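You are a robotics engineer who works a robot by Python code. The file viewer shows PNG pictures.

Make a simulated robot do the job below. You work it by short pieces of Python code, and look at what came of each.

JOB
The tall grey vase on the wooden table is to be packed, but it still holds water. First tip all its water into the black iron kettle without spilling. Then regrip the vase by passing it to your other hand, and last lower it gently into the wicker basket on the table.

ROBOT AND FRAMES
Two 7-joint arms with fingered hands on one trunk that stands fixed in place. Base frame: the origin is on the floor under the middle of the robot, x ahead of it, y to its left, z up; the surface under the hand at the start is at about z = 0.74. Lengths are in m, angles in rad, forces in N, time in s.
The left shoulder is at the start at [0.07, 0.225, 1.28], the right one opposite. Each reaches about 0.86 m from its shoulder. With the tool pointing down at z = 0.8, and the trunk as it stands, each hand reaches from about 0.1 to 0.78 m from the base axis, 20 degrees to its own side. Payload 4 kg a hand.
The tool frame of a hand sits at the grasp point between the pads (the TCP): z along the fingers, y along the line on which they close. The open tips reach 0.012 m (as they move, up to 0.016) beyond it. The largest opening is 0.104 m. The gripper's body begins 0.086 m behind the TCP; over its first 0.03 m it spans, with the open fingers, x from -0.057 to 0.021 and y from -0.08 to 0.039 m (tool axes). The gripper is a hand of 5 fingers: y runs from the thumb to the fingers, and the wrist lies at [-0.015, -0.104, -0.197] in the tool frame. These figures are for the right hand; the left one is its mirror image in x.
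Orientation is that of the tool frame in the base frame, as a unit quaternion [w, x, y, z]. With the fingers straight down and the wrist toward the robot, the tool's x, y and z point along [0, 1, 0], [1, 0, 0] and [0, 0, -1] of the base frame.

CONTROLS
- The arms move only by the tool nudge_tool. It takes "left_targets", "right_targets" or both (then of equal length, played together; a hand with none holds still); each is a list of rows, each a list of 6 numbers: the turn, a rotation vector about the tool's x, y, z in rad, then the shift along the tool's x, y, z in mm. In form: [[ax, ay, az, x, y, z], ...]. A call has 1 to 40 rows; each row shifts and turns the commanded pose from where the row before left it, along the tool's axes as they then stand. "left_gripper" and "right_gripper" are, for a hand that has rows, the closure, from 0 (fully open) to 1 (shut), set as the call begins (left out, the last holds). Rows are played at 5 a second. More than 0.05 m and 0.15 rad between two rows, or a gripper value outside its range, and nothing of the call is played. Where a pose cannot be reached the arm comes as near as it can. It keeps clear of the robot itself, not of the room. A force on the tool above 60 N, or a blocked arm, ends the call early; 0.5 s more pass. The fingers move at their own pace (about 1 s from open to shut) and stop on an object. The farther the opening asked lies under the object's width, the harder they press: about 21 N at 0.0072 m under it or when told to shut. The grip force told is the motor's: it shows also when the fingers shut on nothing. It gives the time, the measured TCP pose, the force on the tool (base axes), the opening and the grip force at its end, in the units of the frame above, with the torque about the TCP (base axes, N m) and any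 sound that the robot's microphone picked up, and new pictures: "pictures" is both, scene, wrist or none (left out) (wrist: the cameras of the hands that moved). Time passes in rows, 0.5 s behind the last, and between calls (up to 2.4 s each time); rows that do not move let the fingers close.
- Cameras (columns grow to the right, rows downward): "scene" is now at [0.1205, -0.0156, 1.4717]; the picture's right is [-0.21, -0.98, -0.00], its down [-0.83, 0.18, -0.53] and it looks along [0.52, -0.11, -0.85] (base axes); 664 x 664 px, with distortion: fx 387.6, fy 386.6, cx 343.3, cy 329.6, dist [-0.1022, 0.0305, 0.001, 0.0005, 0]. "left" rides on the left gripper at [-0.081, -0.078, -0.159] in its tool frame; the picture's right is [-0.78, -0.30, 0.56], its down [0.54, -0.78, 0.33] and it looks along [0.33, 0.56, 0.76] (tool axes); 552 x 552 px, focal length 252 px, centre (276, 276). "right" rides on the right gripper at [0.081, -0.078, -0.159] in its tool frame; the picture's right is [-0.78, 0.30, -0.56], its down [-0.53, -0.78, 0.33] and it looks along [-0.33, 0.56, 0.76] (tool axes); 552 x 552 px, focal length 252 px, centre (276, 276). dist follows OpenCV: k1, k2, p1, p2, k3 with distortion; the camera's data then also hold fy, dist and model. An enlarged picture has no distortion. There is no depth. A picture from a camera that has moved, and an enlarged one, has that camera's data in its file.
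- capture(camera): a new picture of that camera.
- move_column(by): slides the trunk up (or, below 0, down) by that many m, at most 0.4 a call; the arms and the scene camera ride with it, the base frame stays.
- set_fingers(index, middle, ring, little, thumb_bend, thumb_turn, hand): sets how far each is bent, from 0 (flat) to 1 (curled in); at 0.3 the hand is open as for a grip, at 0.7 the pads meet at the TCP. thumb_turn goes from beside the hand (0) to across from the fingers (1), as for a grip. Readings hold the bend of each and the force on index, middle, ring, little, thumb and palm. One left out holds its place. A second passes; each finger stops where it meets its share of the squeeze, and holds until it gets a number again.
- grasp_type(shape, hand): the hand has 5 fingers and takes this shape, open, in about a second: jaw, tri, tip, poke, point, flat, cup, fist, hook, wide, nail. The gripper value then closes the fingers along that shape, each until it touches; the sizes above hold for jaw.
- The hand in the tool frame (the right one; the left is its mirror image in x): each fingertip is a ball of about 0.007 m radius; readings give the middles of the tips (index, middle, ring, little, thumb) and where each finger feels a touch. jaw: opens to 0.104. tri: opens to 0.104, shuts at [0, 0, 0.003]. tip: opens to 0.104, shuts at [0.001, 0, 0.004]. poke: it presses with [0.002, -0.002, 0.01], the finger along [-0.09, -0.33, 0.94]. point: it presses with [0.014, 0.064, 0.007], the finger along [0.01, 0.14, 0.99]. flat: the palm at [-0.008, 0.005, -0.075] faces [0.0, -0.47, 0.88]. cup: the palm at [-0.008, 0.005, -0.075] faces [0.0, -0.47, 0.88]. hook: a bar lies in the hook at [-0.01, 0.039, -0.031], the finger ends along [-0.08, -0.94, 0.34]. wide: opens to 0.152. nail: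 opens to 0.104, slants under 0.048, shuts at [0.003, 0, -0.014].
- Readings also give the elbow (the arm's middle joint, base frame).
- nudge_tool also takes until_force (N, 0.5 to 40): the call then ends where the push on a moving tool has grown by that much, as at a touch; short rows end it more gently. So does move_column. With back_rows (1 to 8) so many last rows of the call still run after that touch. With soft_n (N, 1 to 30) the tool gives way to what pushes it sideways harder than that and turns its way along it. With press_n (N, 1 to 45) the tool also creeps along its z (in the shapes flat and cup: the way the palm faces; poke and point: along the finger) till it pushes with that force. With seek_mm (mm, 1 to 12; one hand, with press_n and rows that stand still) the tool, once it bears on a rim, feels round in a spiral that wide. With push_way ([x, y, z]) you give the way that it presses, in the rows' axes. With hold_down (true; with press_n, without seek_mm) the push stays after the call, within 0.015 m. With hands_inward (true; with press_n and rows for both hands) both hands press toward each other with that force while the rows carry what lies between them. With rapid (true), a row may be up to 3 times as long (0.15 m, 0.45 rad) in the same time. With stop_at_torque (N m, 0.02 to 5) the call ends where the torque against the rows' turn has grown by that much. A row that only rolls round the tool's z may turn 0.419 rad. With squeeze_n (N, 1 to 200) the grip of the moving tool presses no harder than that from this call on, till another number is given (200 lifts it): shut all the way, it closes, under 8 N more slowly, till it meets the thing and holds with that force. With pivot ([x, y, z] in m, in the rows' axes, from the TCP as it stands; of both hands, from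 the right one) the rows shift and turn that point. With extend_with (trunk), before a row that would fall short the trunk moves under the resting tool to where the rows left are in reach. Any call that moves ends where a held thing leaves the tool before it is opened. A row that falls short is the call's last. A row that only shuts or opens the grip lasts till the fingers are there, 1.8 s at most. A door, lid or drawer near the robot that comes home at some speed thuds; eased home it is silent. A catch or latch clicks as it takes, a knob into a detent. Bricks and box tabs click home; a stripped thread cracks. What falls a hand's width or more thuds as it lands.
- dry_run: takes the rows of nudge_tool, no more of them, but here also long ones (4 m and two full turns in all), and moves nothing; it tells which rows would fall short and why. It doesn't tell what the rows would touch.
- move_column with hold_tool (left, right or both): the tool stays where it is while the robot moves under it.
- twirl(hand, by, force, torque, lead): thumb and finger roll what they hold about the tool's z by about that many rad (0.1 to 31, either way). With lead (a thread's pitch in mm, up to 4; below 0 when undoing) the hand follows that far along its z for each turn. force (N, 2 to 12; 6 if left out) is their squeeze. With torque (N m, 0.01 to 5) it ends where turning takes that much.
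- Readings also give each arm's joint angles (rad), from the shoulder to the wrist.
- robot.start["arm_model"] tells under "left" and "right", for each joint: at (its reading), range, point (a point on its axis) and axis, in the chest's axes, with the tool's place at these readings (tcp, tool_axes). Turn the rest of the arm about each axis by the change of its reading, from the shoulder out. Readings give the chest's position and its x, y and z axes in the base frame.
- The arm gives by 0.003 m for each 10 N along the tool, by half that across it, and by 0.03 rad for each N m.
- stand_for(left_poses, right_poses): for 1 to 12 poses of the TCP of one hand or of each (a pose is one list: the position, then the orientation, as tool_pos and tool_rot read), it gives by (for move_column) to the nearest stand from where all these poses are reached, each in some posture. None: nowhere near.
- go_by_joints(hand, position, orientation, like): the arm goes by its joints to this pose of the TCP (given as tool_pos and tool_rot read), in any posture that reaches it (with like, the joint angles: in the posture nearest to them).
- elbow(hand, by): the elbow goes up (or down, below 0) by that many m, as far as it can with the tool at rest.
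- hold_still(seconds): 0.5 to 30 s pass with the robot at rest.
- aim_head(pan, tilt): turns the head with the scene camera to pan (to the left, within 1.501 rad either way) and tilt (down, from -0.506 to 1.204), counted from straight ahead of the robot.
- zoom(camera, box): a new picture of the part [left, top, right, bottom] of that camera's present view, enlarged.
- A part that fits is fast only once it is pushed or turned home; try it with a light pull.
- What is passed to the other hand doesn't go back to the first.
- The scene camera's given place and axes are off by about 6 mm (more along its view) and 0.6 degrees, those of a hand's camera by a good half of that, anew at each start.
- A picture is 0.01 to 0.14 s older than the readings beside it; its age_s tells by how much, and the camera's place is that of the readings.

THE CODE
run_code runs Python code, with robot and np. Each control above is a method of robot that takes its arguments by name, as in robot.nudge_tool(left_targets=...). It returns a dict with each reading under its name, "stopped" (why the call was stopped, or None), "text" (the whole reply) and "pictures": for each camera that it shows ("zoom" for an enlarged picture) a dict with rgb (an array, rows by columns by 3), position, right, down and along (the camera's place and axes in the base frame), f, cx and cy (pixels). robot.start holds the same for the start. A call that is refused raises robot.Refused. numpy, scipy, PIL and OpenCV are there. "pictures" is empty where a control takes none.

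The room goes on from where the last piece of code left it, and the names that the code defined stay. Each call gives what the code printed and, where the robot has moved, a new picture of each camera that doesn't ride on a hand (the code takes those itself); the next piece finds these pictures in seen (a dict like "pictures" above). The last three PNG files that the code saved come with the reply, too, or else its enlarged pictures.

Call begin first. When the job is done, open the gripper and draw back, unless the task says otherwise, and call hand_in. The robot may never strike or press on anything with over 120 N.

Request:
begin()

```text
The code runs in /workdir/runs/start0.
t: 0.0
left_tool_pos: [0.6046, 0.0846, 1.1586]
left_tool_rot: [0.0, 0.706, 0.708, 0.0]
left_contact_force: [-1.2, 0.7, -0.4]
left_wrist_torque: [0.01, 0.0, 0.03]
left_opening: 0.1038
left_grip_force: 0.0
left_shape: jaw
left_bend: [0.3, 0.3, 0.3, 0.3, 0.3, 0.97]
left_finger forces: [0.1, 0.0, 0.0, 0.0, 0.1, 0.0]
left_fingertips: [[-0.0062, 0.0581, 0.003], [0.0107, 0.0592, 0.0039], [0.0274, 0.0601, -0.0004], [0.0427, 0.0569, -0.0185], [-0.0002, -0.0584, 0.0021]]
left_joint angles: [1.279, 0.394, -0.934, 1.693, 0.738, -1.765, 0.925]
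left_elbow: [0.3686, 0.3354, 1.2023]
right_tool_pos: [0.4483, -0.4157, 1.1788]
right_tool_rot: [0.0, 0.706, 0.708, -0.001]
right_contact_force: [0.3, -0.3, 0.7]
right_wrist_torque: [0.0, 0.0, -0.02]
right_opening: 0.1035
right_grip_force: 0.0
right_shape: jaw
right_bend: [0.3, 0.3, 0.3, 0.3, 0.3, 0.97]
right_finger forces: [0.0, 0.0, 0.0, 0.0, 0.0, 0.0]
right_fingertips: [[0.006, 0.0579, 0.003], [-0.0099, 0.0596, 0.0037], [-0.0278, 0.0586, 0.0005], [-0.0427, 0.0572, -0.0188], [-0.0001, -0.0583, 0.0018]]
right_joint angles: [0.239, 1.33, 0.264, 2.094, 1.304, -1.55, 0.447]
right_elbow: [0.1076, -0.546, 1.2129]
trunk travel left (down, up): [-0.775, 0.165]
chest position: [0.0001, -0.0012, 1.2799]
chest axes: [[1.0, 0.0004, -0.0002], [-0.0004, 1.0, 0.0001], [0.0002, -0.0001, 1.0]]
head pan, tilt: [-0.216, 1.014]
at 0 s; pictures: scene
```

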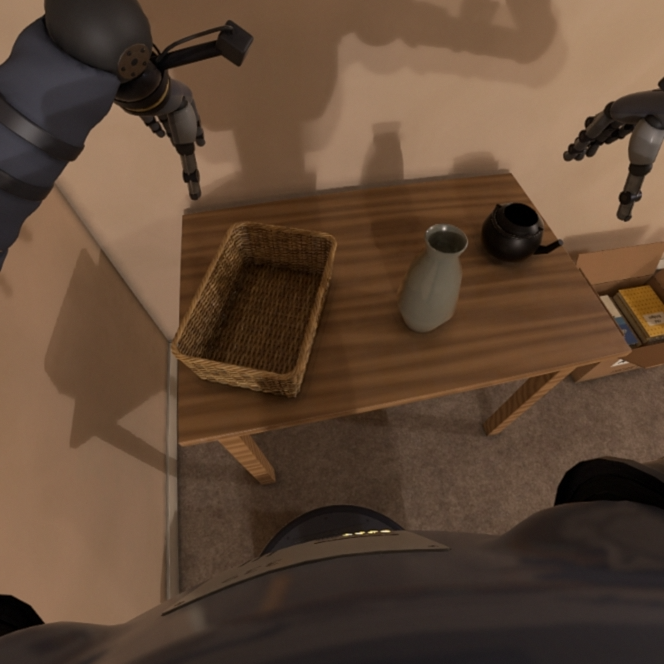

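```python
import numpy as np, json
from PIL import Image
print(robot.start.keys())
print(robot.start['arm_model'])
p=robot.start['pictures']['scene']
print({k:v for k,v in p.items() if k!='rgb'})
z=robot.zoom(camera='scene',box=[380,180,580,380])
print(z['text'])
Image.fromarray(z['pictures']['zoom']['rgb']).save('z1.png')
for c in ['left','right']:
    r=robot.capture(camera=c)
    print(r['text'])
    Image.fromarray(r['pictures'][c]['rgb']).save(c+'.png')
```

```text
dict_keys(['stopped', 'text', 't', 'left_tool_pos', 'left_tool_rot', 'left_contact_force', 'left_wrist_torque', 'left_opening', 'left_grip_force', 'left_shape', 'left_bend', 'left_finger forces', 'left_fingertips', 'left_joint angles', 'left_elbow', 'right_tool_pos', 'right_tool_rot', 'right_contact_force', 'right_wrist_torque', 'right_opening', 'right_grip_force', 'right_shape', 'right_bend', 'right_finger forces', 'right_fingertips', 'right_joint angles', 'right_elbow', 'trunk travel left (down, up)', 'chest position', 'chest axes', 'head pan, tilt', 'pictures', 'arm_model'])
{'left': {'at': [1.2788, 0.39497, -0.93427, 1.69279, 0.73793, -1.76453, 0.92537], 'range': [[-1.15192, 2.96706], [-0.40143, 2.56563], [-2.56563, 2.56563], [0.03491, 2.51327], [-2.86234, 2.86234], [-2.00713, 2.00713], [-3.00197, 3.00197]], 'point': [[0.0698, 0.1552, 0.0001], [0.0698, 0.2252, 0.0], [0.1573, 0.2633, -0.0262], [0.3708, 0.3373, -0.078], [0.4249, 0.2654, -0.0316], [0.5, 0.1002, 0.0757], [0.5331, 0.1002, 0.0318]], 'axis': [[0.0, -1.0, 0.0001], [0.2877, 0.0001, 0.9577], [-0.884, -0.3847, 0.2656], [-0.0124, -0.5488, -0.8359], [-0.3562, 0.7835, -0.5091], [-0.6377, -0.6021, -0.4805], [-0.6016, -0.0002, 0.7988]], 'slides': [False, False, False, False, False, False, False], 'tcp': [0.6044, 0.0852, -0.1215], 'tool_axes': [[-0.0008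, 1.0, -0.0003], [1.0, 0.0008, -0.0002], [-0.0002, -0.0003, -1.0]]}, 'right': {'at': [0.23876, 1.33064, 0.26302, 2.09405, 1.30376, -1.54968, 0.44611], 'range': [[-1.15192, 2.96706], [-0.40143, 2.56563], [-2.56563, 2.56563], [0.03491, 2.51327], [-2.86234, 2.86234], [-2.00713, 2.00713], [-3.00197, 3.00197]], 'point': [[0.0698, -0.1548, 0.0001], [0.0698, -0.2248, 0.0001], [0.0753, -0.321, -0.0228], [0.1059, -0.5466, -0.0666], [0.1884, -0.5212, -0.0137], [0.3428, -0.4302, 0.0971], [0.3759, -0.4302, 0.0532]], 'axis': [[0.0, -1.0, 0.0001], [-0.9716, 0.0, -0.2366], [0.0563, -0.9713, -0.231], [-0.4746, -0.2296, 0.8497], [0.7328, 0.4318, 0.5259], [0.3451, -0.9019, 0.2597], [0.6018, 0.0003, -0.7986]], 'slides': [False, False, False, False, False, False, False], 'tcp': [0.4473, -0.4151, -0.1001], 'tool_axes': [[-0.0005, 1.0, 0.0], [1.0, 0.0005, 0.0], [0.0, 0.0, -1.0]]}}
{'position': array([ 0.1205, -0.0156,  1.4717]), 'right': array([-2.150e-01, -9.766e-01, -1.000e-04]), 'down': array([-0.8293,  0.1826, -0.5282]), 'along': array([ 0.5159, -0.1135, -0.8491]), 'f': 387.6, 'cx': 343.3, 'cy': 329.6, 'fy': 386.6, 'dist': array([-0.1022,  0.0305,  0.001 ,  0.0005,  0.    ]), 'model': 'radial', 'age_s': 0.049}
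3.13 times; it has an f, cx and cy of its own
taken
taken
at 0 s; pictures: z1.png, left.png, right.png
```

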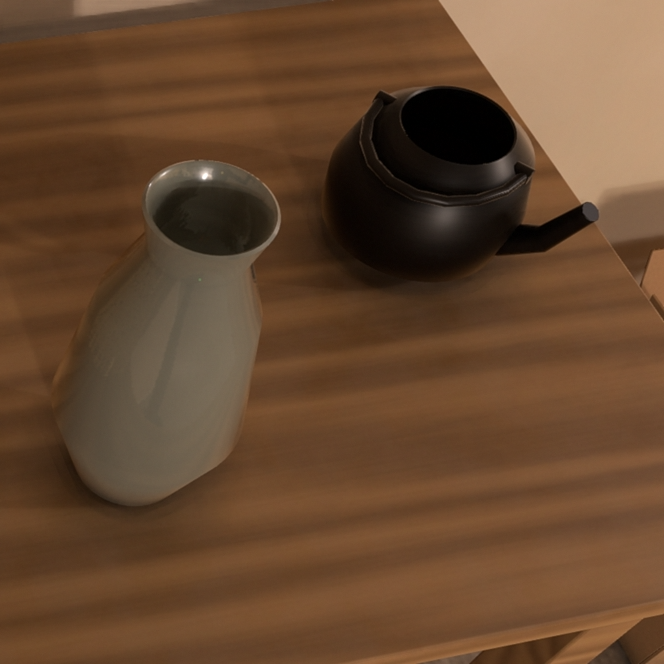

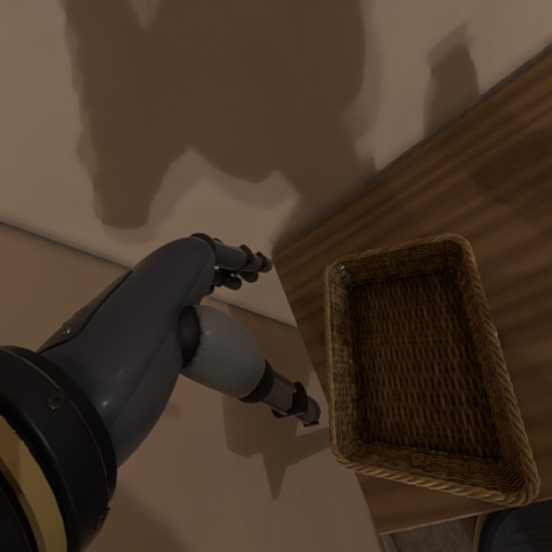

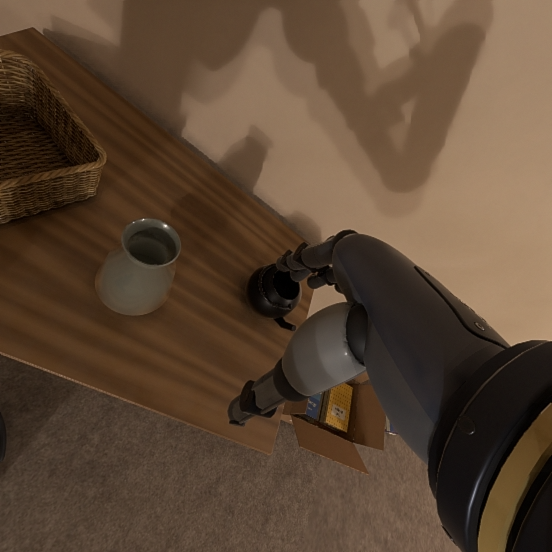

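```python
import cv2
from scipy.spatial.transform import Rotation as Rot
from scipy.optimize import least_squares
np.set_printoptions(precision=4,suppress=True)
def K_of(p):
    return np.array([[p['f'],0,p['cx']],[0,p.get('fy',p['f']),p['cy']],[0,0,1.]])
def D_of(p):
    d=p.get('dist',None)
    return np.zeros(5) if d is None else np.array(d,float)
def Rc(p): return np.array([p['right'],p['down'],p['along']],float)
def ray(p,u,v):
    x=cv2.undistortPoints(np.array([[[u,v]]],float),K_of(p),D_of(p))[0,0]
    d=Rc(p).T@np.array([x[0],x[1],1.]); return np.array(p['position'],float),d/np.linalg.norm(d)
def onz(p,u,v,z):
    o,d=ray(p,u,v); return o+d*(z-o[2])/d[2]
def proj(p,P):
    P=np.atleast_2d(np.array(P,float)); X=(P-np.array(p['position']))@Rc(p).T
    return cv2.projectPoints(X,np.zeros(3),np.zeros(3),K_of(p),D_of(p))[0][:,0,:]
def tri(rays):
    A=np.zeros((3,3));b=np.zeros(3)
    for o,d in rays:
        M=np.eye(3)-np.outer(d,d);A+=M;b+=M@o
    P=np.linalg.solve(A,b)
    return P,[np.linalg.norm(np.cross(P-o,d)) for o,d in rays]
def zoom(c,box,name=None):
    p=robot.zoom(camera=c,box=[int(b) for b in box])['pictures']['zoom']
    if name: Image.fromarray(p['rgb']).save(name)
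    return p
def cap(c,name=None):
    p=robot.capture(camera=c)['pictures'][c]
    if name: Image.fromarray(p['rgb']).save(name)
    return p
S0=robot.start['pictures']['scene']
ZS1=z['pictures']['zoom']
R0=cap('right');L0=cap('left')
ZR1=zoom('right',[80,200,200,320],'a.png')
ZR2=zoom('right',[230,240,330,340],'b.png')
ZS2=zoom('scene',[160,210,360,410],'c.png')
for p in (ZS1,ZR1): print({k:v for k,v in p.items() if k!='rgb'},p['rgb'].shape)
```

```text
{'position': array([ 0.1205, -0.0156,  1.4717]), 'right': array([-0.215 , -0.9766, -0.0001]), 'down': array([-0.8293,  0.1826, -0.5282]), 'along': array([ 0.5159, -0.1135, -0.8491]), 'f': 1213.9, 'cx': -115.2, 'cy': 497.4, 'age_s': 0.049} (664, 664, 3)
{'position': array([ 0.3701, -0.3339,  1.3375]), 'right': array([ 0.2977, -0.7761,  0.5559]), 'down': array([-0.7761, -0.5358, -0.3325]), 'along': array([ 0.5559, -0.3325, -0.7618]), 'f': 1160.3, 'cx': 901.6, 'cy': 349.6, 'age_s': 0.028} (552, 552, 3)
at 0 s; pictures: a.png, b.png, c.png
```

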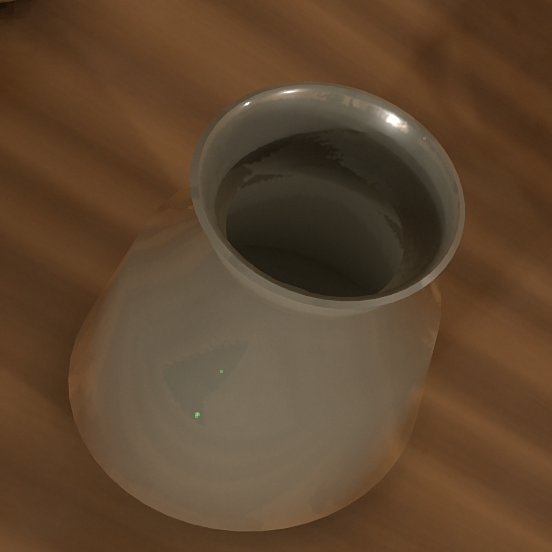

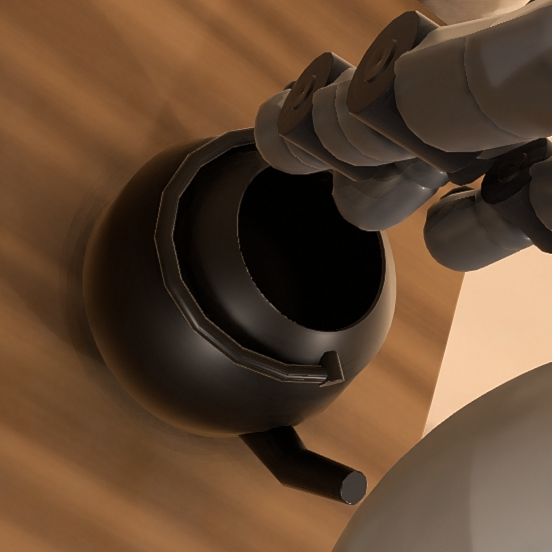

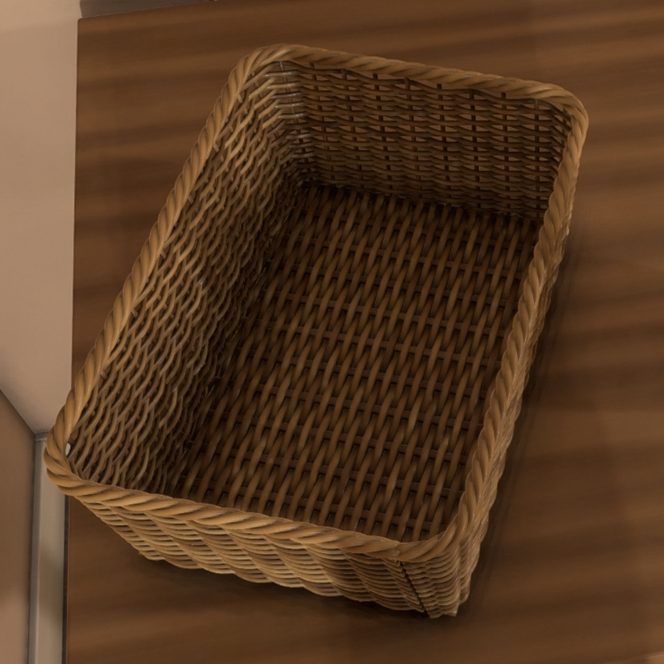

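```python
def fit_circle(obs,x0):
    def res(x):
        out=[]
        for p,pts in obs:
            for u,v in pts:
                P=onz(p,u,v,x[2]); out.append(np.hypot(P[0]-x[0],P[1]-x[1])-x[3])
        return np.array(out)
    s=least_squares(res,x0); return s.x,np.abs(s.fun).max()
vs=[(144,205),(160,174),(197,160),(240,168),(270,190),(281,220),(270,246),(235,257),(190,251),(158,232)]
vr=[(191,185),(205,135),(245,97),(305,84),(380,98),(440,142),(465,205),(445,265),(400,298),(350,308),(290,296),(230,258),(200,218)]
print('vase',fit_circle([(ZS1,vs),(ZR1,vr)],[.5,-.3,.95,.03]))
ks=[(401,115),(415,94),(445,86),(485,96),(510,117),(517,138),(505,158),(475,165),(440,158),(412,138)]
kr=[(238,220),(245,190),(270,168),(245,265),(275,305),(325,331),(360,318),(381,280),(383,240)]
print('kettle',fit_circle([(ZS1,ks),(ZR2,kr)],[.6,-.5,.85,.03]))
print('spout',tri([ray(ZS1,591,212),ray(ZR2,353,487)]))
print('table FL',tri([ray(S0,184,214),ray(L0,272,255),ray(R0,33,28)]))
print('table NL',tri([ray(S0,178,443),ray(L0,379,533)]))
print('table NR',tri([ray(S0,631,350),ray(R0,273,450)]))
for uv in [(184,214),(178,443),(631,350),(511,173)]: print(onz(S0,*uv,0.74))
for n,a,b in [('FL',(238,224),(329,266)),('FR',(335,237),(464,237)),('NR',(298,378),(536,497)),('NL',(173,348),(336,458))]:
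    print(n,tri([ray(S0,*a),ray(L0,*b)]))
```

```text
vase (array([ 0.5492, -0.2927,  0.9972,  0.0366]), np.float64(0.0018364498168095475))
kettle (array([ 0.7174, -0.5788,  0.8589,  0.0413]), np.float64(0.0015361421863644212))
spout (array([ 0.633 , -0.6491,  0.8377]), [np.float64(0.00023811743734015407), np.float64(0.00023811743734028504)])
table FL (array([0.9994, 0.2338, 0.762 ]), [np.float64(0.007340934702683251), np.float64(0.004540866834932056), np.float64(0.011764400815042809)])
table NL (array([0.3758, 0.2441, 0.7566]), [np.float64(0.0022068128400797283), np.float64(0.002206812840079583)])
table NR (array([ 0.3816, -0.7671,  0.7117]), [np.float64(0.001451596804503518), np.float64(0.0014515968045036303)])
[1.0388 0.2432 0.74  ]
[0.3822 0.2525 0.74  ]
[ 0.3724 -0.7375  0.74  ]
[ 1.0161 -0.7477  0.74  ]
FL (array([0.7807, 0.074 , 0.8968]), [np.float64(0.003309321087714243), np.float64(0.003309321087714201)])
FR (array([ 0.7007, -0.1228,  0.889 ]), [np.float64(0.0029348805391276175), np.float64(0.00293488053912764)])
NR (array([0.4082, 0.0026, 0.8689]), [np.float64(0.00245798265674105), np.float64(0.0024579826567410466)])
NL (array([0.4984, 0.2043, 0.894 ]), [np.float64(0.00015339962157123502), np.float64(0.00015339962157113904)])
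at 0 s; pictures: none, as the robot has not moved
```

```python
ST=dict(robot.start)
def q2R(q): return Rot.from_quat([q[1],q[2],q[3],q[0]]).as_matrix()
def R2q(R):
    q=Rot.from_matrix(R).as_quat(); return [float(q[3]),float(q[0]),float(q[1]),float(q[2])]
def upd(r):
    for k,v in r.items():
        if k not in('pictures',): ST[k]=v
    return r
def pose(h): return np.array(ST[h+'_tool_pos'],float),q2R(ST[h+'_tool_rot'])
def rows_from(p0,R0_,path):
    rows=[];p,R=p0,R0_
    for p1,R1 in path:
        rv=Rot.from_matrix(R.T@R1).as_rotvec(); d=R.T@(p1-p)*1000
        rows.append([float(x) for x in list(rv)+list(d)]); p,R=p1,R1
    return rows
def interp(p0,R0_,p1,R1,ds=0.03,da=0.1,n=None,ease=False):
    rv=Rot.from_matrix(R0_.T@R1).as_rotvec()
    if n is None:
        n=max(1,int(np.ceil((1.5 if ease else 1)*max(np.linalg.norm(p1-p0)/ds,np.linalg.norm(rv)/da))))
    out=[]
    for i in range(1,n+1):
        s=i/n
        if ease: s=3*s*s-2*s**3
        out.append((p0+(p1-p0)*s,R0_@Rot.from_rotvec(rv*s).as_matrix()))
    return out
def brief(h):
    print(h,'t',ST['t'],'stop',ST['stopped'],'pos',ST[h+'_tool_pos'],'rot',ST[h+'_tool_rot'],'\n  F',ST[h+'_contact_force'],'T',ST[h+'_wrist_torque'],'open',ST[h+'_opening'],'grip',ST[h+'_grip_force'],'\n  q',ST[h+'_joint angles'],'elb',ST[h+'_elbow'],'chest',ST['chest position'])
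def move(h,p1,R1=None,ds=0.03,da=0.1,ease=False,dry=False,**kw):
    p0,R0_=pose(h)
    if R1 is None: R1=R0_
    rows=rows_from(p0,R0_,interp(p0,R0_,np.array(p1,float),R1,ds,da,ease=ease))
    if dry:
        r=robot.dry_run(**{h+'_targets':rows[:40]}); print(r['text']); return r
    for i in range(0,len(rows),40):
        r=upd(robot.nudge_tool(**{h+'_targets':rows[i:i+40]},**kw))
        if r['stopped']: print(r['text']); break
    p,R=pose(h); print('err mm',(p-np.array(p1))*1000,'rad',Rot.from_matrix(R@R1.T).as_rotvec()); brief(h)
    return r
AM=robot.start['arm_model']
def fk(h,q,chest=None):
    m=AM[h]; R=np.eye(3);t=np.zeros(3);pts=[]
    for i in range(7):
        a=np.array(m['axis'][i]);a/=np.linalg.norm(a);c=np.array(m['point'][i])
        pts.append(R@c+t)
        Ri=Rot.from_rotvec(a*(q[i]-m['at'][i])).as_matrix()
        t=R@(c-Ri@c)+t;R=R@Ri
    ch=np.array(ST['chest position'] if chest is None else chest)
    return R@np.array(m['tcp'])+t+ch,R@np.array(m['tool_axes']).T,np.array(pts)+ch
print(fk('right',ST['right_joint angles']))
p,R=pose('right')
r=move('right',p+np.array([0.06,-0.12,0.03]),Rot.from_rotvec([0,0,-0.3]).as_matrix()@R)
print(r['text'])
print(fk('right',ST['right_joint angles'])[:2])
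R1=cap('right','a.png')
```

```text
(array([ 0.4474, -0.4162,  1.1801]), array([[ 0.0003,  1.    ,  0.0008],
       [ 1.    , -0.0003,  0.0013],
       [ 0.0013,  0.0008, -1.    ]]), array([[ 0.0699, -0.156 ,  1.28  ],
       [ 0.0699, -0.226 ,  1.28  ],
       [ 0.0754, -0.3222,  1.257 ],
       [ 0.1061, -0.5478,  1.2131],
       [ 0.1885, -0.5224,  1.2661],
       [ 0.3428, -0.4315,  1.3772],
       [ 0.3759, -0.4315,  1.3333]]))
err mm [-2.   0.1 -0.4] rad [ 0.0005 -0.0046 -0.0038]
right t 1.6 stop None pos [0.5063, -0.5356, 1.2084] rot [0.001, 0.805, 0.593, 0.001] 
  F [0.4, 0.4, 0.4] T [0.01, 0.0, 0.02] open 0.1035 grip 0.0 
  q [0.791, 1.312, -0.206, 1.662, 1.134, -1.587, 0.384] elb [0.149, -0.5437, 1.2341] chest [-0.0002, -0.0011, 1.2799]
t: 1.6
left_tool_pos: [0.6045, 0.0845, 1.1586]
left_tool_rot: [0.0, 0.706, 0.708, 0.0]
left_contact_force: [0.0, -0.4, -0.2]
left_wrist_torque: [0.02, -0.02, -0.02]
left_opening: 0.1038
left_grip_force: 0.1
left_shape: jaw
left_bend: [0.3, 0.3, 0.3, 0.3, 0.3, 0.97]
left_finger forces: [0.1, 0.0, 0.1, 0.0, 0.1, 0.0]
left_fingertips: [[-0.0062, 0.0581, 0.003], [0.0107, 0.0592, 0.0039], [0.0274, 0.0601, -0.0004], [0.0427, 0.0569, -0.0185], [-0.0002, -0.0584, 0.0021]]
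left_joint angles: [1.279, 0.394, -0.934, 1.693, 0.738, -1.765, 0.925]
left_elbow: [0.3686, 0.3354, 1.2023]
right_tool_pos: [0.5063, -0.5356, 1.2084]
right_tool_rot: [0.001, 0.805, 0.593, 0.001]
right_contact_force: [0.4, 0.4, 0.4]
right_wrist_torque: [0.01, 0.0, 0.02]
right_opening: 0.1035
right_grip_force: 0.0
right_shape: jaw
right_bend: [0.3, 0.3, 0.3, 0.3, 0.3, 0.97]
right_finger forces: [0.0, 0.0, 0.0, 0.0, 0.0, 0.0]
right_fingertips: [[0.006, 0.0579, 0.003], [-0.0099, 0.0596, 0.0037], [-0.0278, 0.0586, 0.0005], [-0.0427, 0.0572, -0.0188], [-0.0001, -0.0583, 0.0018]]
right_joint angles: [0.791, 1.312, -0.206, 1.662, 1.134, -1.587, 0.384]
right_elbow: [0.149, -0.5437, 1.2341]
right joints allow a turn about the tool's z of: [0.873, -1.571]
trunk travel left (down, up): [-0.775, 0.165]
chest position: [-0.0002, -0.0011, 1.2799]
chest axes: [[1.0, 0.0, 0.0001], [0.0, 1.0, 0.0001], [-0.0001, -0.0001, 1.0]]
head pan, tilt: [-0.216, 1.014]
(array([ 0.5064, -0.5367,  1.2091]), array([[ 0.2985,  0.9544,  0.0006],
       [ 0.9544, -0.2985, -0.0013],
       [-0.001 ,  0.001 , -1.    ]]))
at 2 s; pictures: scene, a.png
```

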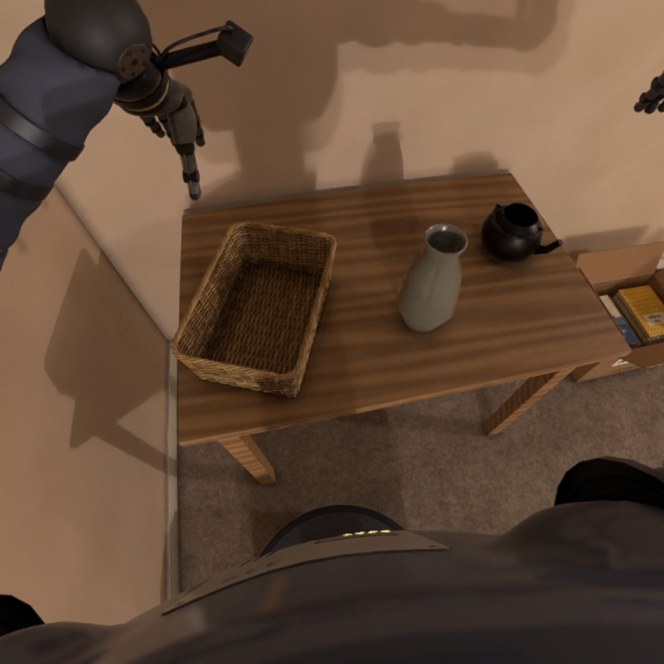

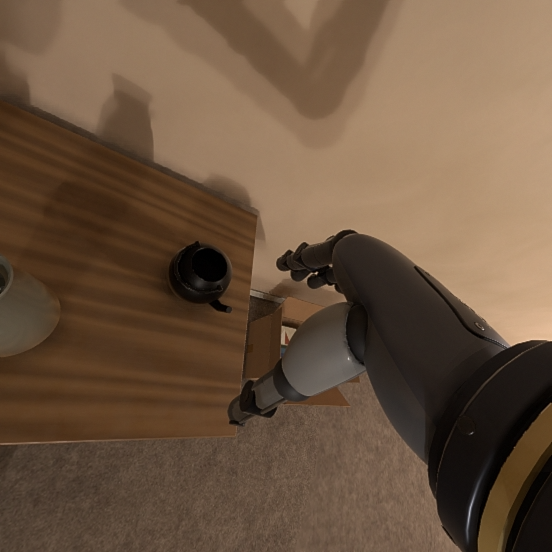

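```python
ZK1=zoom('right',[155,225,255,325],'a.png')
Rdown=np.array([[0,1,0],[1,0,0],[0,0,-1.]])
r=move('right',[0.627,-0.374,1.13],Rdown)
R2=cap('right','b.png')
uv=proj(R2,[0.549,-0.293,0.99])[0];print(uv)
ZV2=zoom('right',[uv[0]-80,uv[1]-80,uv[0]+80,uv[1]+80],'c.png')
uv=proj(R2,[0.717,-0.579,0.82])[0];print(uv)
```

```text
err mm [-0.8  0.9  0.5] rad [ 0.0028  0.0057 -0.0028]
right t 3.9 stop None pos [0.6262, -0.3731, 1.1305] rot [-0.003, 0.708, 0.706, -0.001] 
  F [0.2, -1.1, -0.6] T [0.01, 0.01, -0.01] open 0.1035 grip 0.0 
  q [0.988, 0.846, -0.494, 1.552, 0.897, -1.525, 0.307] elb [0.2679, -0.468, 1.1731] chest [-0.0004, -0.0015, 1.2799]
[ 92.222  385.7159]
[281.1248 357.5956]
at 4 s; pictures: scene, a.png, b.png, c.png
```

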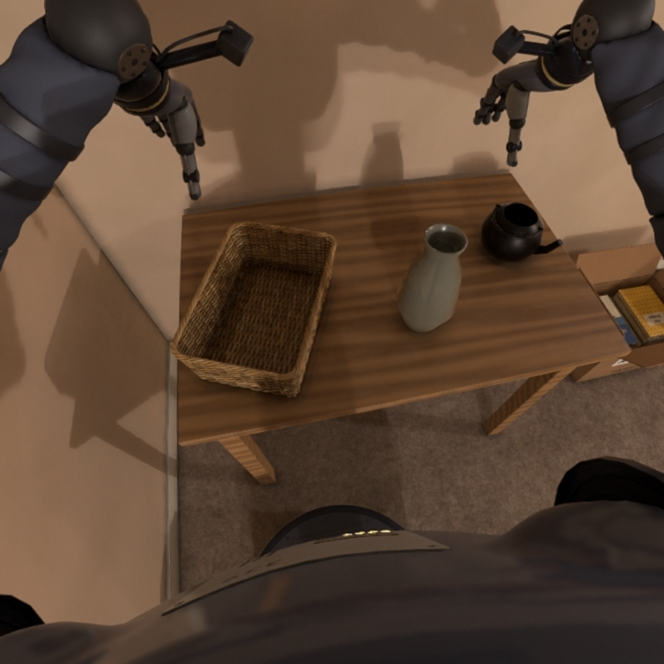

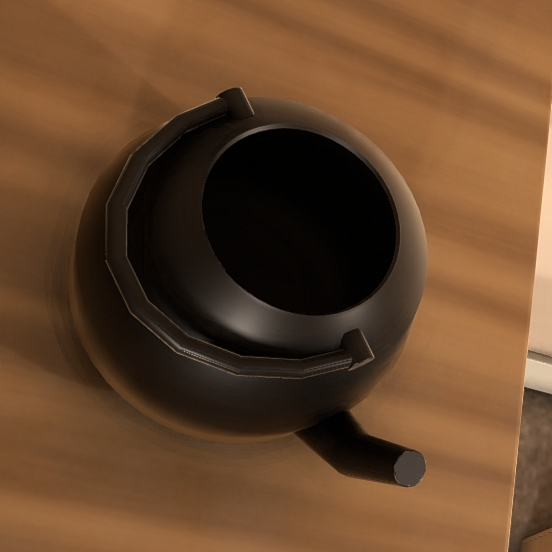

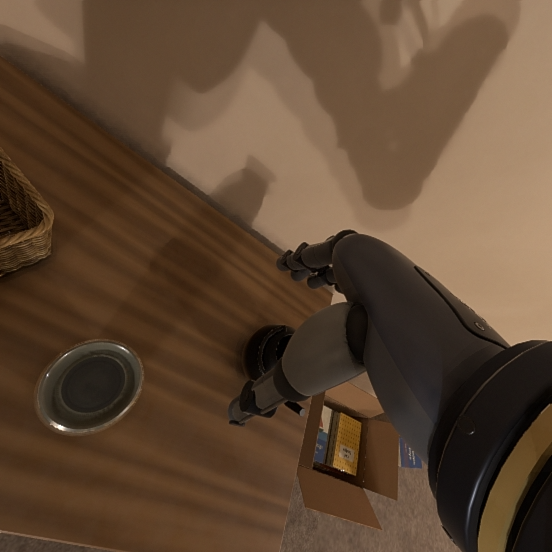

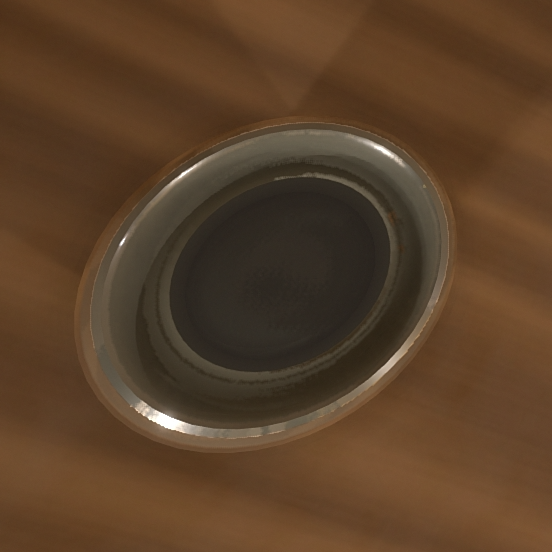

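```python
v2=[(90,322),(100,270),(135,215),(200,160),(265,128),(320,121),(385,140),(430,185),(448,245),(435,305),(390,365),(330,408),(270,433),(215,438),(150,418),(105,375)]
print('vase R only',fit_circle([(ZV2,v2),(ZR1,vr)],[.5,-.3,.95,.03]))
print('vase all',fit_circle([(ZV2,v2),(ZR1,vr),(ZS1,vs)],[.5,-.3,.95,.03]))
k1=[(202,205),(210,170),(235,141),(278,127),(325,136),(370,167),(395,210),(397,255),(375,295),(325,315),(280,308),(235,280),(210,245)]
print('kettle R',fit_circle([(ZK1,k1),(ZR2,kr)],[.6,-.5,.85,.03]))
print('kettle all',fit_circle([(ZK1,k1),(ZR2,kr),(ZS1,ks)],[.6,-.5,.85,.03]))
print('spout',tri([ray(ZK1,409,468),ray(ZR2,353,487)]))
def Rside(az,h='right',pitch=0):
    a=np.radians(az);zz=np.array([np.cos(a),np.sin(a),0]);x=np.array([0,0,1. if h=='right' else -1.])
    return np.column_stack([x,np.cross(zz,x),zz])
p,R=pose('right')
path=interp(p,R,np.array([0.5,-0.48,1.13]),R)
path+=interp(*path[-1],np.array([0.43,-0.47,1.02]),Rside(50),da=0.12)
print(len(path))
print(robot.dry_run(right_targets=rows_from(p,R,path))['text'])
```

```text
vase R only (array([ 0.5513, -0.2934,  0.9915,  0.0375]), np.float64(0.001410239627712917))
vase all (array([ 0.5509, -0.2934,  0.9952,  0.037 ]), np.float64(0.00223020769803748))
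kettle R (array([ 0.7218, -0.581 ,  0.854 ,  0.0418]), np.float64(0.0019257499498762237))
kettle all (array([ 0.7198, -0.5802,  0.8568,  0.0416]), np.float64(0.00193691811773114))
spout (array([ 0.6326, -0.6476,  0.8394]), [np.float64(0.00042529583265524354), np.float64(0.00042529583265531667)])
21
every row is in reach
right fingertips at the last pose, as now bent (base frame): [[0.478, -0.507, 1.026], [0.48, -0.507, 1.009], [0.477, -0.51, 0.992], [0.464, -0.523, 0.977], [0.388, -0.433, 1.02]]
at 4 s; pictures: scene
```

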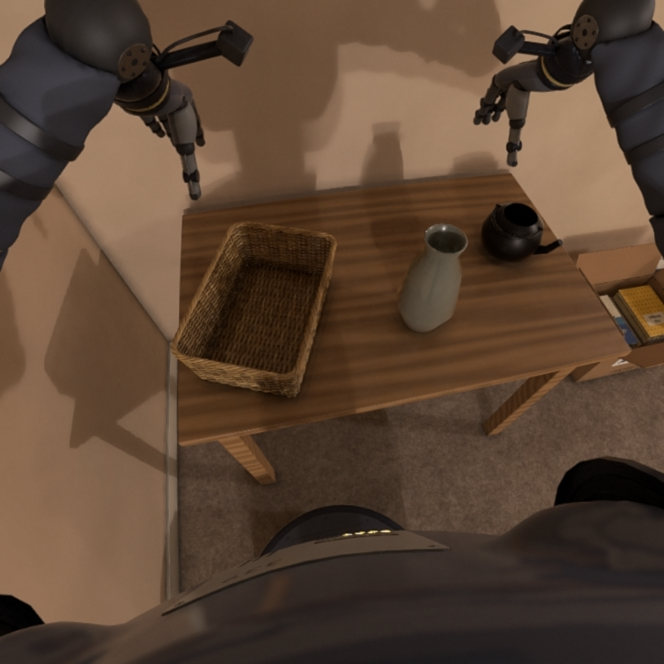

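```python
r=upd(robot.nudge_tool(right_targets=rows_from(p,R,path)));brief('right')
r=move('right',[0.44,-0.45,0.90],Rside(50))
R3=cap('right','a.png')
uv=proj(R3,[0.551,-0.293,0.87])[0];print(uv)
ZV3=zoom('right',[uv[0]-130,uv[1]-130,uv[0]+130,uv[1]+130],'b.png')
```

```text
right t 8.5 stop None pos [0.432, -0.4714, 1.0198] rot [-0.299, 0.639, 0.3, 0.642] 
  F [-1.1, -0.7, -0.3] T [-0.03, 0.05, 0.04] open 0.1037 grip 0.0 
  q [-0.208, 0.271, 0.887, 1.674, 1.812, -1.052, 0.192] elb [0.0189, -0.3271, 0.9718] chest [0.0001, -0.0009, 1.28]
err mm [-0.2  0.2 -1.2] rad [ 0.0005 -0.0044  0.0047]
right t 9.9 stop None pos [0.4398, -0.4498, 0.8988] rot [-0.3, 0.639, 0.301, 0.642] 
  F [0.3, 0.2, 0.1] T [-0.02, 0.01, -0.02] open 0.1037 grip 0.1 
  q [-0.112, 0.176, 0.859, 1.325, 1.864, -1.134, -0.206] elb [0.0475, -0.2993, 0.958] chest [0.0001, -0.0011, 1.2799]
[209.0329 369.065 ]
at 10 s; pictures: scene, a.png, b.png
```

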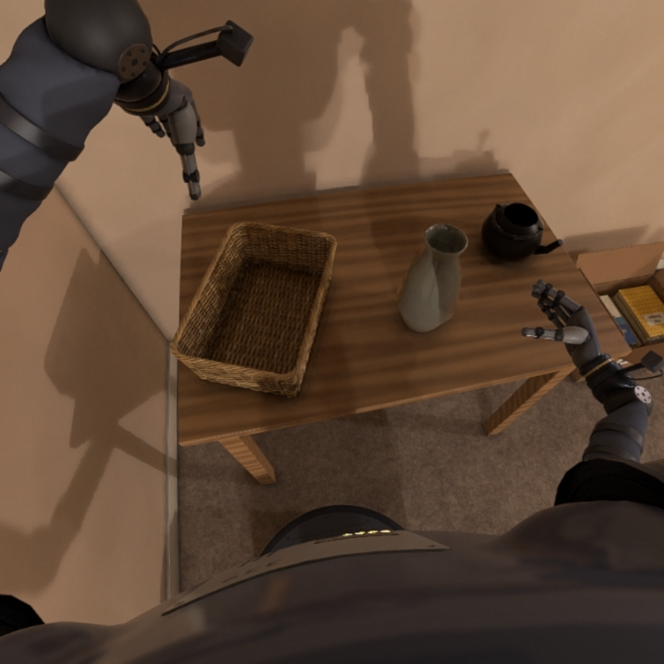

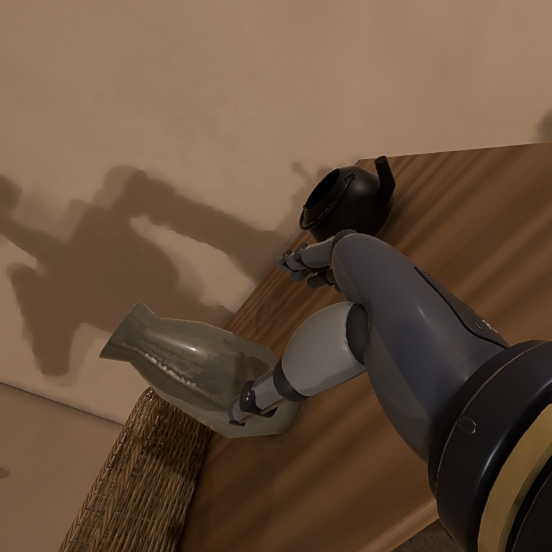

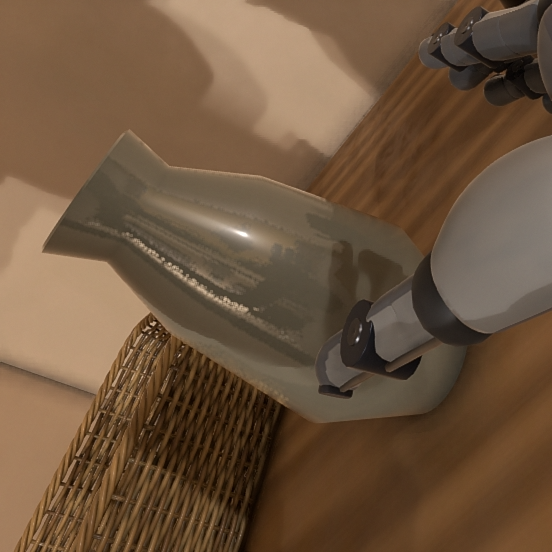

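```python
def rectify(p,c,half=0.1,z0=0.72,z1=1.03,s=2500):
    o=np.array(p['position']);d=np.array([c[0]-o[0],c[1]-o[1],0]);d/=np.linalg.norm(d);rt=np.array([d[1],-d[0],0])
    a=np.arange(-half,half,1/s);zs=np.arange(z1,z0,-1/s)
    A,Z=np.meshgrid(a,zs)
    P=np.array([c[0],c[1],0])+A[...,None]*rt+Z[...,None]*np.array([0,0,1.])
    uv=proj(p,P.reshape(-1,3)).reshape(A.shape+(2,)).astype(np.float32)
    im=cv2.remap(p['rgb'],uv[...,0],uv[...,1],cv2.INTER_LINEAR)
    im=np.clip(im*1.5,0,255).astype(np.uint8)
    for zz in np.arange(np.ceil(z0*50)/50,z1,0.02):
        v=int((z1-zz)*s);cv2.line(im,(0,v),(25,v),(255,255,0),1);cv2.putText(im,'%.2f'%zz,(28,v+4),0,0.4,(255,255,0),1)
    for aa in np.arange(-0.08,0.081,0.02):
        u=int((aa+half)*s);cv2.line(im,(u,0),(u,15),(255,255,0),1)
    return im
def sil(p,c,pts):
    for u,v in pts:
        o,d=ray(p,u,v);t=((np.array(c[:2])-o[:2])@d[:2])/(d[:2]@d[:2]);P=o+t*d
        print((u,v),'r %.4f z %.4f'%(np.hypot(*(P[:2]-c[:2])),P[2]))
VC=np.array([0.5513,-0.2934])
sil(ZV3,VC,[(129,130),(168,166),(258,176),(330,201),(400,230),(42,251),(109,261),(160,325),(230,372),(315,422),(425,412)])
r=move('right',[0.40,-0.42,0.84],Rside(65))
R4=cap('right','a.png')
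uv=proj(R4,[0.551,-0.293,0.87])[0];print(uv)
ZV4=zoom('right',[uv[0]-120,uv[1]-120,uv[0]+120,uv[1]+120])
Image.fromarray(np.hstack([rectify(ZV3,VC),rectify(ZV4,VC)])).save('b.png')
uv=proj(R4,[0.72,-0.58,0.80])[0];print(uv)
ZK4=zoom('right',[uv[0]-70,uv[1]-70,uv[0]+70,uv[1]+70],'c.png')
```

```text
(129, 130) r 0.0356 z 0.9910
(168, 166) r 0.0280 z 0.9617
(258, 176) r 0.0475 z 0.9131
(330, 201) r 0.0556 z 0.8635
(400, 230) r 0.0615 z 0.8083
(42, 251) r 0.0384 z 0.9911
(109, 261) r 0.0302 z 0.9601
(160, 325) r 0.0488 z 0.9188
(230, 372) r 0.0571 z 0.8708
(315, 422) r 0.0646 z 0.8094
(425, 412) r 0.0367 z 0.7317
err mm [ 0.6 -1.7  2.3] rad [-0.002   0.0004 -0.0051]
right t 10.9 stop None pos [0.4006, -0.4217, 0.8423] rot [-0.378, 0.598, 0.379, 0.597] 
  F [-1.1, -0.3, 0.2] T [-0.01, -0.03, 0.03] open 0.1037 grip 0.0 
  q [-0.082, 0.283, 0.803, 1.0, 1.913, -1.421, -0.414] elb [0.0585, -0.3301, 0.9678] chest [0.0, -0.0012, 1.2799]
[206.4579 286.8843]
[364.3952 134.96  ]
at 11 s; pictures: scene, a.png, b.png, c.png
```

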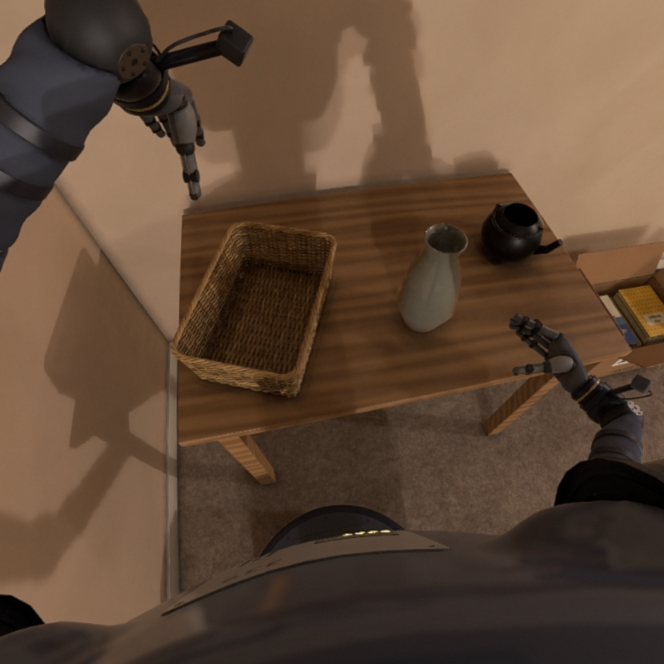

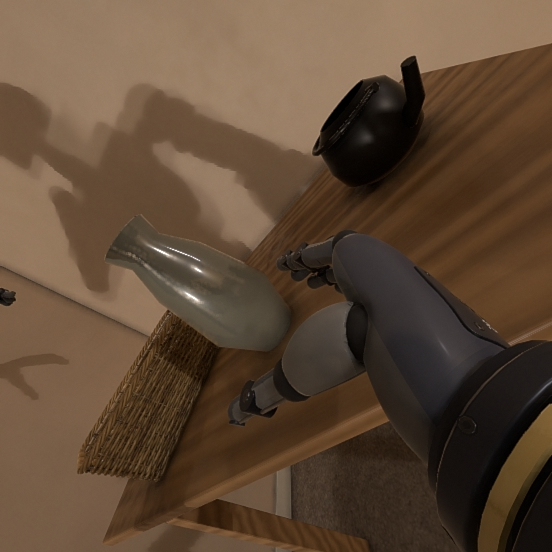

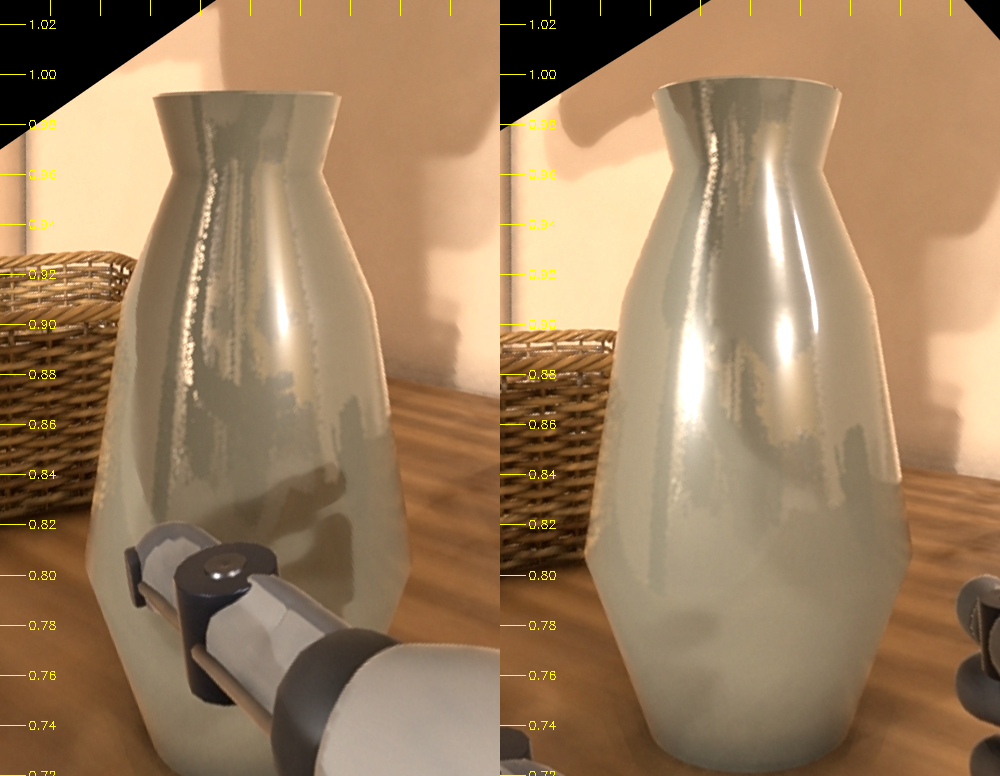

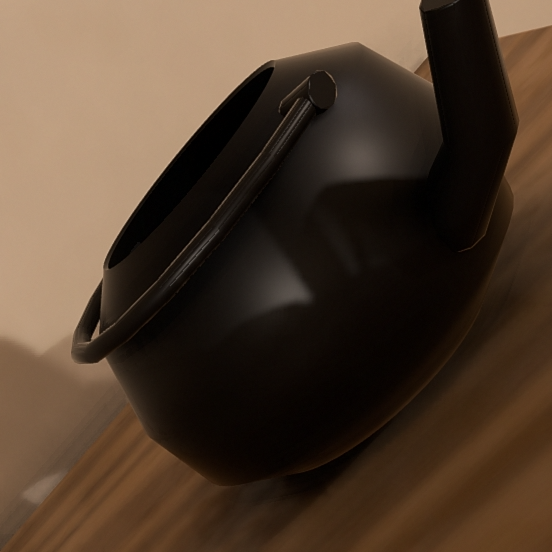

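```python
k4=[(273,62),(240,86),(190,137),(140,200),(112,250),(108,269),(135,246),(190,192),(240,128),(268,80)]
print(fit_circle([(ZK1,k1),(ZR2,kr),(ZK4,[(273,62),(108,269)])],[.72,-.58,.855,.04]))
print('spout',tri([ray(ZK1,409,468),ray(ZR2,353,487),ray(ZK4,445,0)]))
KC=np.array([0.7215,-0.581])
Image.fromarray(rectify(ZK4,KC,half=0.12,z0=0.70,z1=0.90,s=3000)).save('a.png')
r=move('right',[0.44,-0.42,1.025],Rside(48))
r=move('left',[0.55,0.15,1.24])
r=upd(robot.move_column(by=-0.15));brief('right');brief('left')
r=upd(robot.grasp_type(shape='wide',hand='right'));print(r['text'])
```

```text
(array([ 0.7206, -0.5803,  0.8561,  0.0417]), np.float64(0.00180697548379722))
spout (array([ 0.6317, -0.6462,  0.8416]), [np.float64(0.00048588590498322017), np.float64(0.0006330472518706652), np.float64(0.00048027649393674255)])
err mm [ 0.4  0.8 -1.6] rad [-0.002   0.0115 -0.0016]
right t 12.9 stop None pos [0.4404, -0.4192, 1.0234] rot [-0.288, 0.65, 0.286, 0.642] 
  F [-0.7, 0.9, 0.4] T [0.0, 0.0, -0.03] open 0.1037 grip 0.1 
  q [-0.335, 0.237, 0.733, 1.866, 1.789, -0.808, 0.253] elb [-0.0199, -0.3143, 0.975] chest [-0.0001, -0.0015, 1.2803]
err mm [-0.7  2.1 -1.3] rad [0. 0. 0.]
left t 14.1 stop None pos [0.5493, 0.1521, 1.2387] rot [0.0, 0.706, 0.708, 0.0] 
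  F [0.4, 0.1, 0.4] T [0.01, 0.01, 0.01] open 0.1038 grip 0.1 
  q [1.534, 0.661, -1.019, 1.878, 1.089, -1.796, 1.014] elb [0.3419, 0.4119, 1.2861] chest [-0.0005, 0.0006, 1.2818]
right t 16.5 stop None pos [0.4402, -0.4188, 0.8741] rot [-0.289, 0.649, 0.287, 0.642] 
  F [-0.3, -0.5, -0.4] T [0.0, -0.01, -0.01] open 0.1037 grip 0.1 
  q [-0.337, 0.241, 0.73, 1.862, 1.794, -0.803, 0.248] elb [-0.0195, -0.317, 0.8268] chest [0.0005, 0.0002, 1.1309]
left t 16.5 stop None pos [0.5503, 0.1507, 1.0909] rot [0.0, 0.706, 0.708, 0.0] 
  F [0.2, -0.9, 0.3] T [-0.01, -0.03, 0.0] open 0.1038 grip 0.0 
  q [1.541, 0.661, -1.021, 1.873, 1.094, -1.798, 1.011] elb [0.3413, 0.4133, 1.1336] chest [0.0005, 0.0002, 1.1309]
t: 17.4
left_tool_pos: [0.5493, 0.1518, 1.0901]
left_tool_rot: [0.0, 0.706, 0.708, 0.0]
left_contact_force: [1.3, 0.5, 0.3]
left_wrist_torque: [0.02, 0.0, -0.01]
left_opening: 0.1038
left_grip_force: 0.0
left_shape: jaw
left_bend: [0.3, 0.3, 0.3, 0.3, 0.3, 0.97]
left_finger forces: [0.1, 0.1, 0.0, 0.0, 0.0, 0.1]
left_fingertips: [[-0.0062, 0.0581, 0.003], [0.0107, 0.0592, 0.0039], [0.0274, 0.0601, -0.0004], [0.0427, 0.0569, -0.0185], [-0.0002, -0.0584, 0.0021]]
left_joint angles: [1.539, 0.661, -1.021, 1.874, 1.093, -1.796, 1.012]
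left_elbow: [0.3413, 0.4133, 1.1336]
right_tool_pos: [0.4403, -0.4191, 0.8739]
right_tool_rot: [-0.289, 0.649, 0.287, 0.642]
right_contact_force: [-0.3, -0.5, 1.4]
right_wrist_torque: [0.02, 0.03, -0.05]
right_opening: 0.1517
right_grip_force: 0.0
right_shape: wide
right_bend: [0.15, 0.17, 0.14, 0.04, 0.0, 1.0]
right_finger forces: [0.0, 0.1, 0.0, 0.0, 0.1, 0.1]
right_fingertips: [[0.0059, 0.0819, -0.0135], [-0.0106, 0.0819, -0.0133], [-0.0279, 0.0819, -0.015], [-0.0455, 0.0741, -0.0333], [0.0017, -0.0829, -0.013]]
right_joint angles: [-0.337, 0.241, 0.73, 1.861, 1.796, -0.805, 0.248]
right_elbow: [-0.0195, -0.317, 0.8268]
trunk travel left (down, up): [-0.625, 0.315]
chest position: [0.0007, 0.0001, 1.1309]
chest axes: [[1.0, 0.0, -0.0001], [0.0, 1.0, 0.0001], [0.0001, -0.0001, 1.0]]
head pan, tilt: [-0.216, 1.014]
at 17 s; pictures: scene, a.png
```

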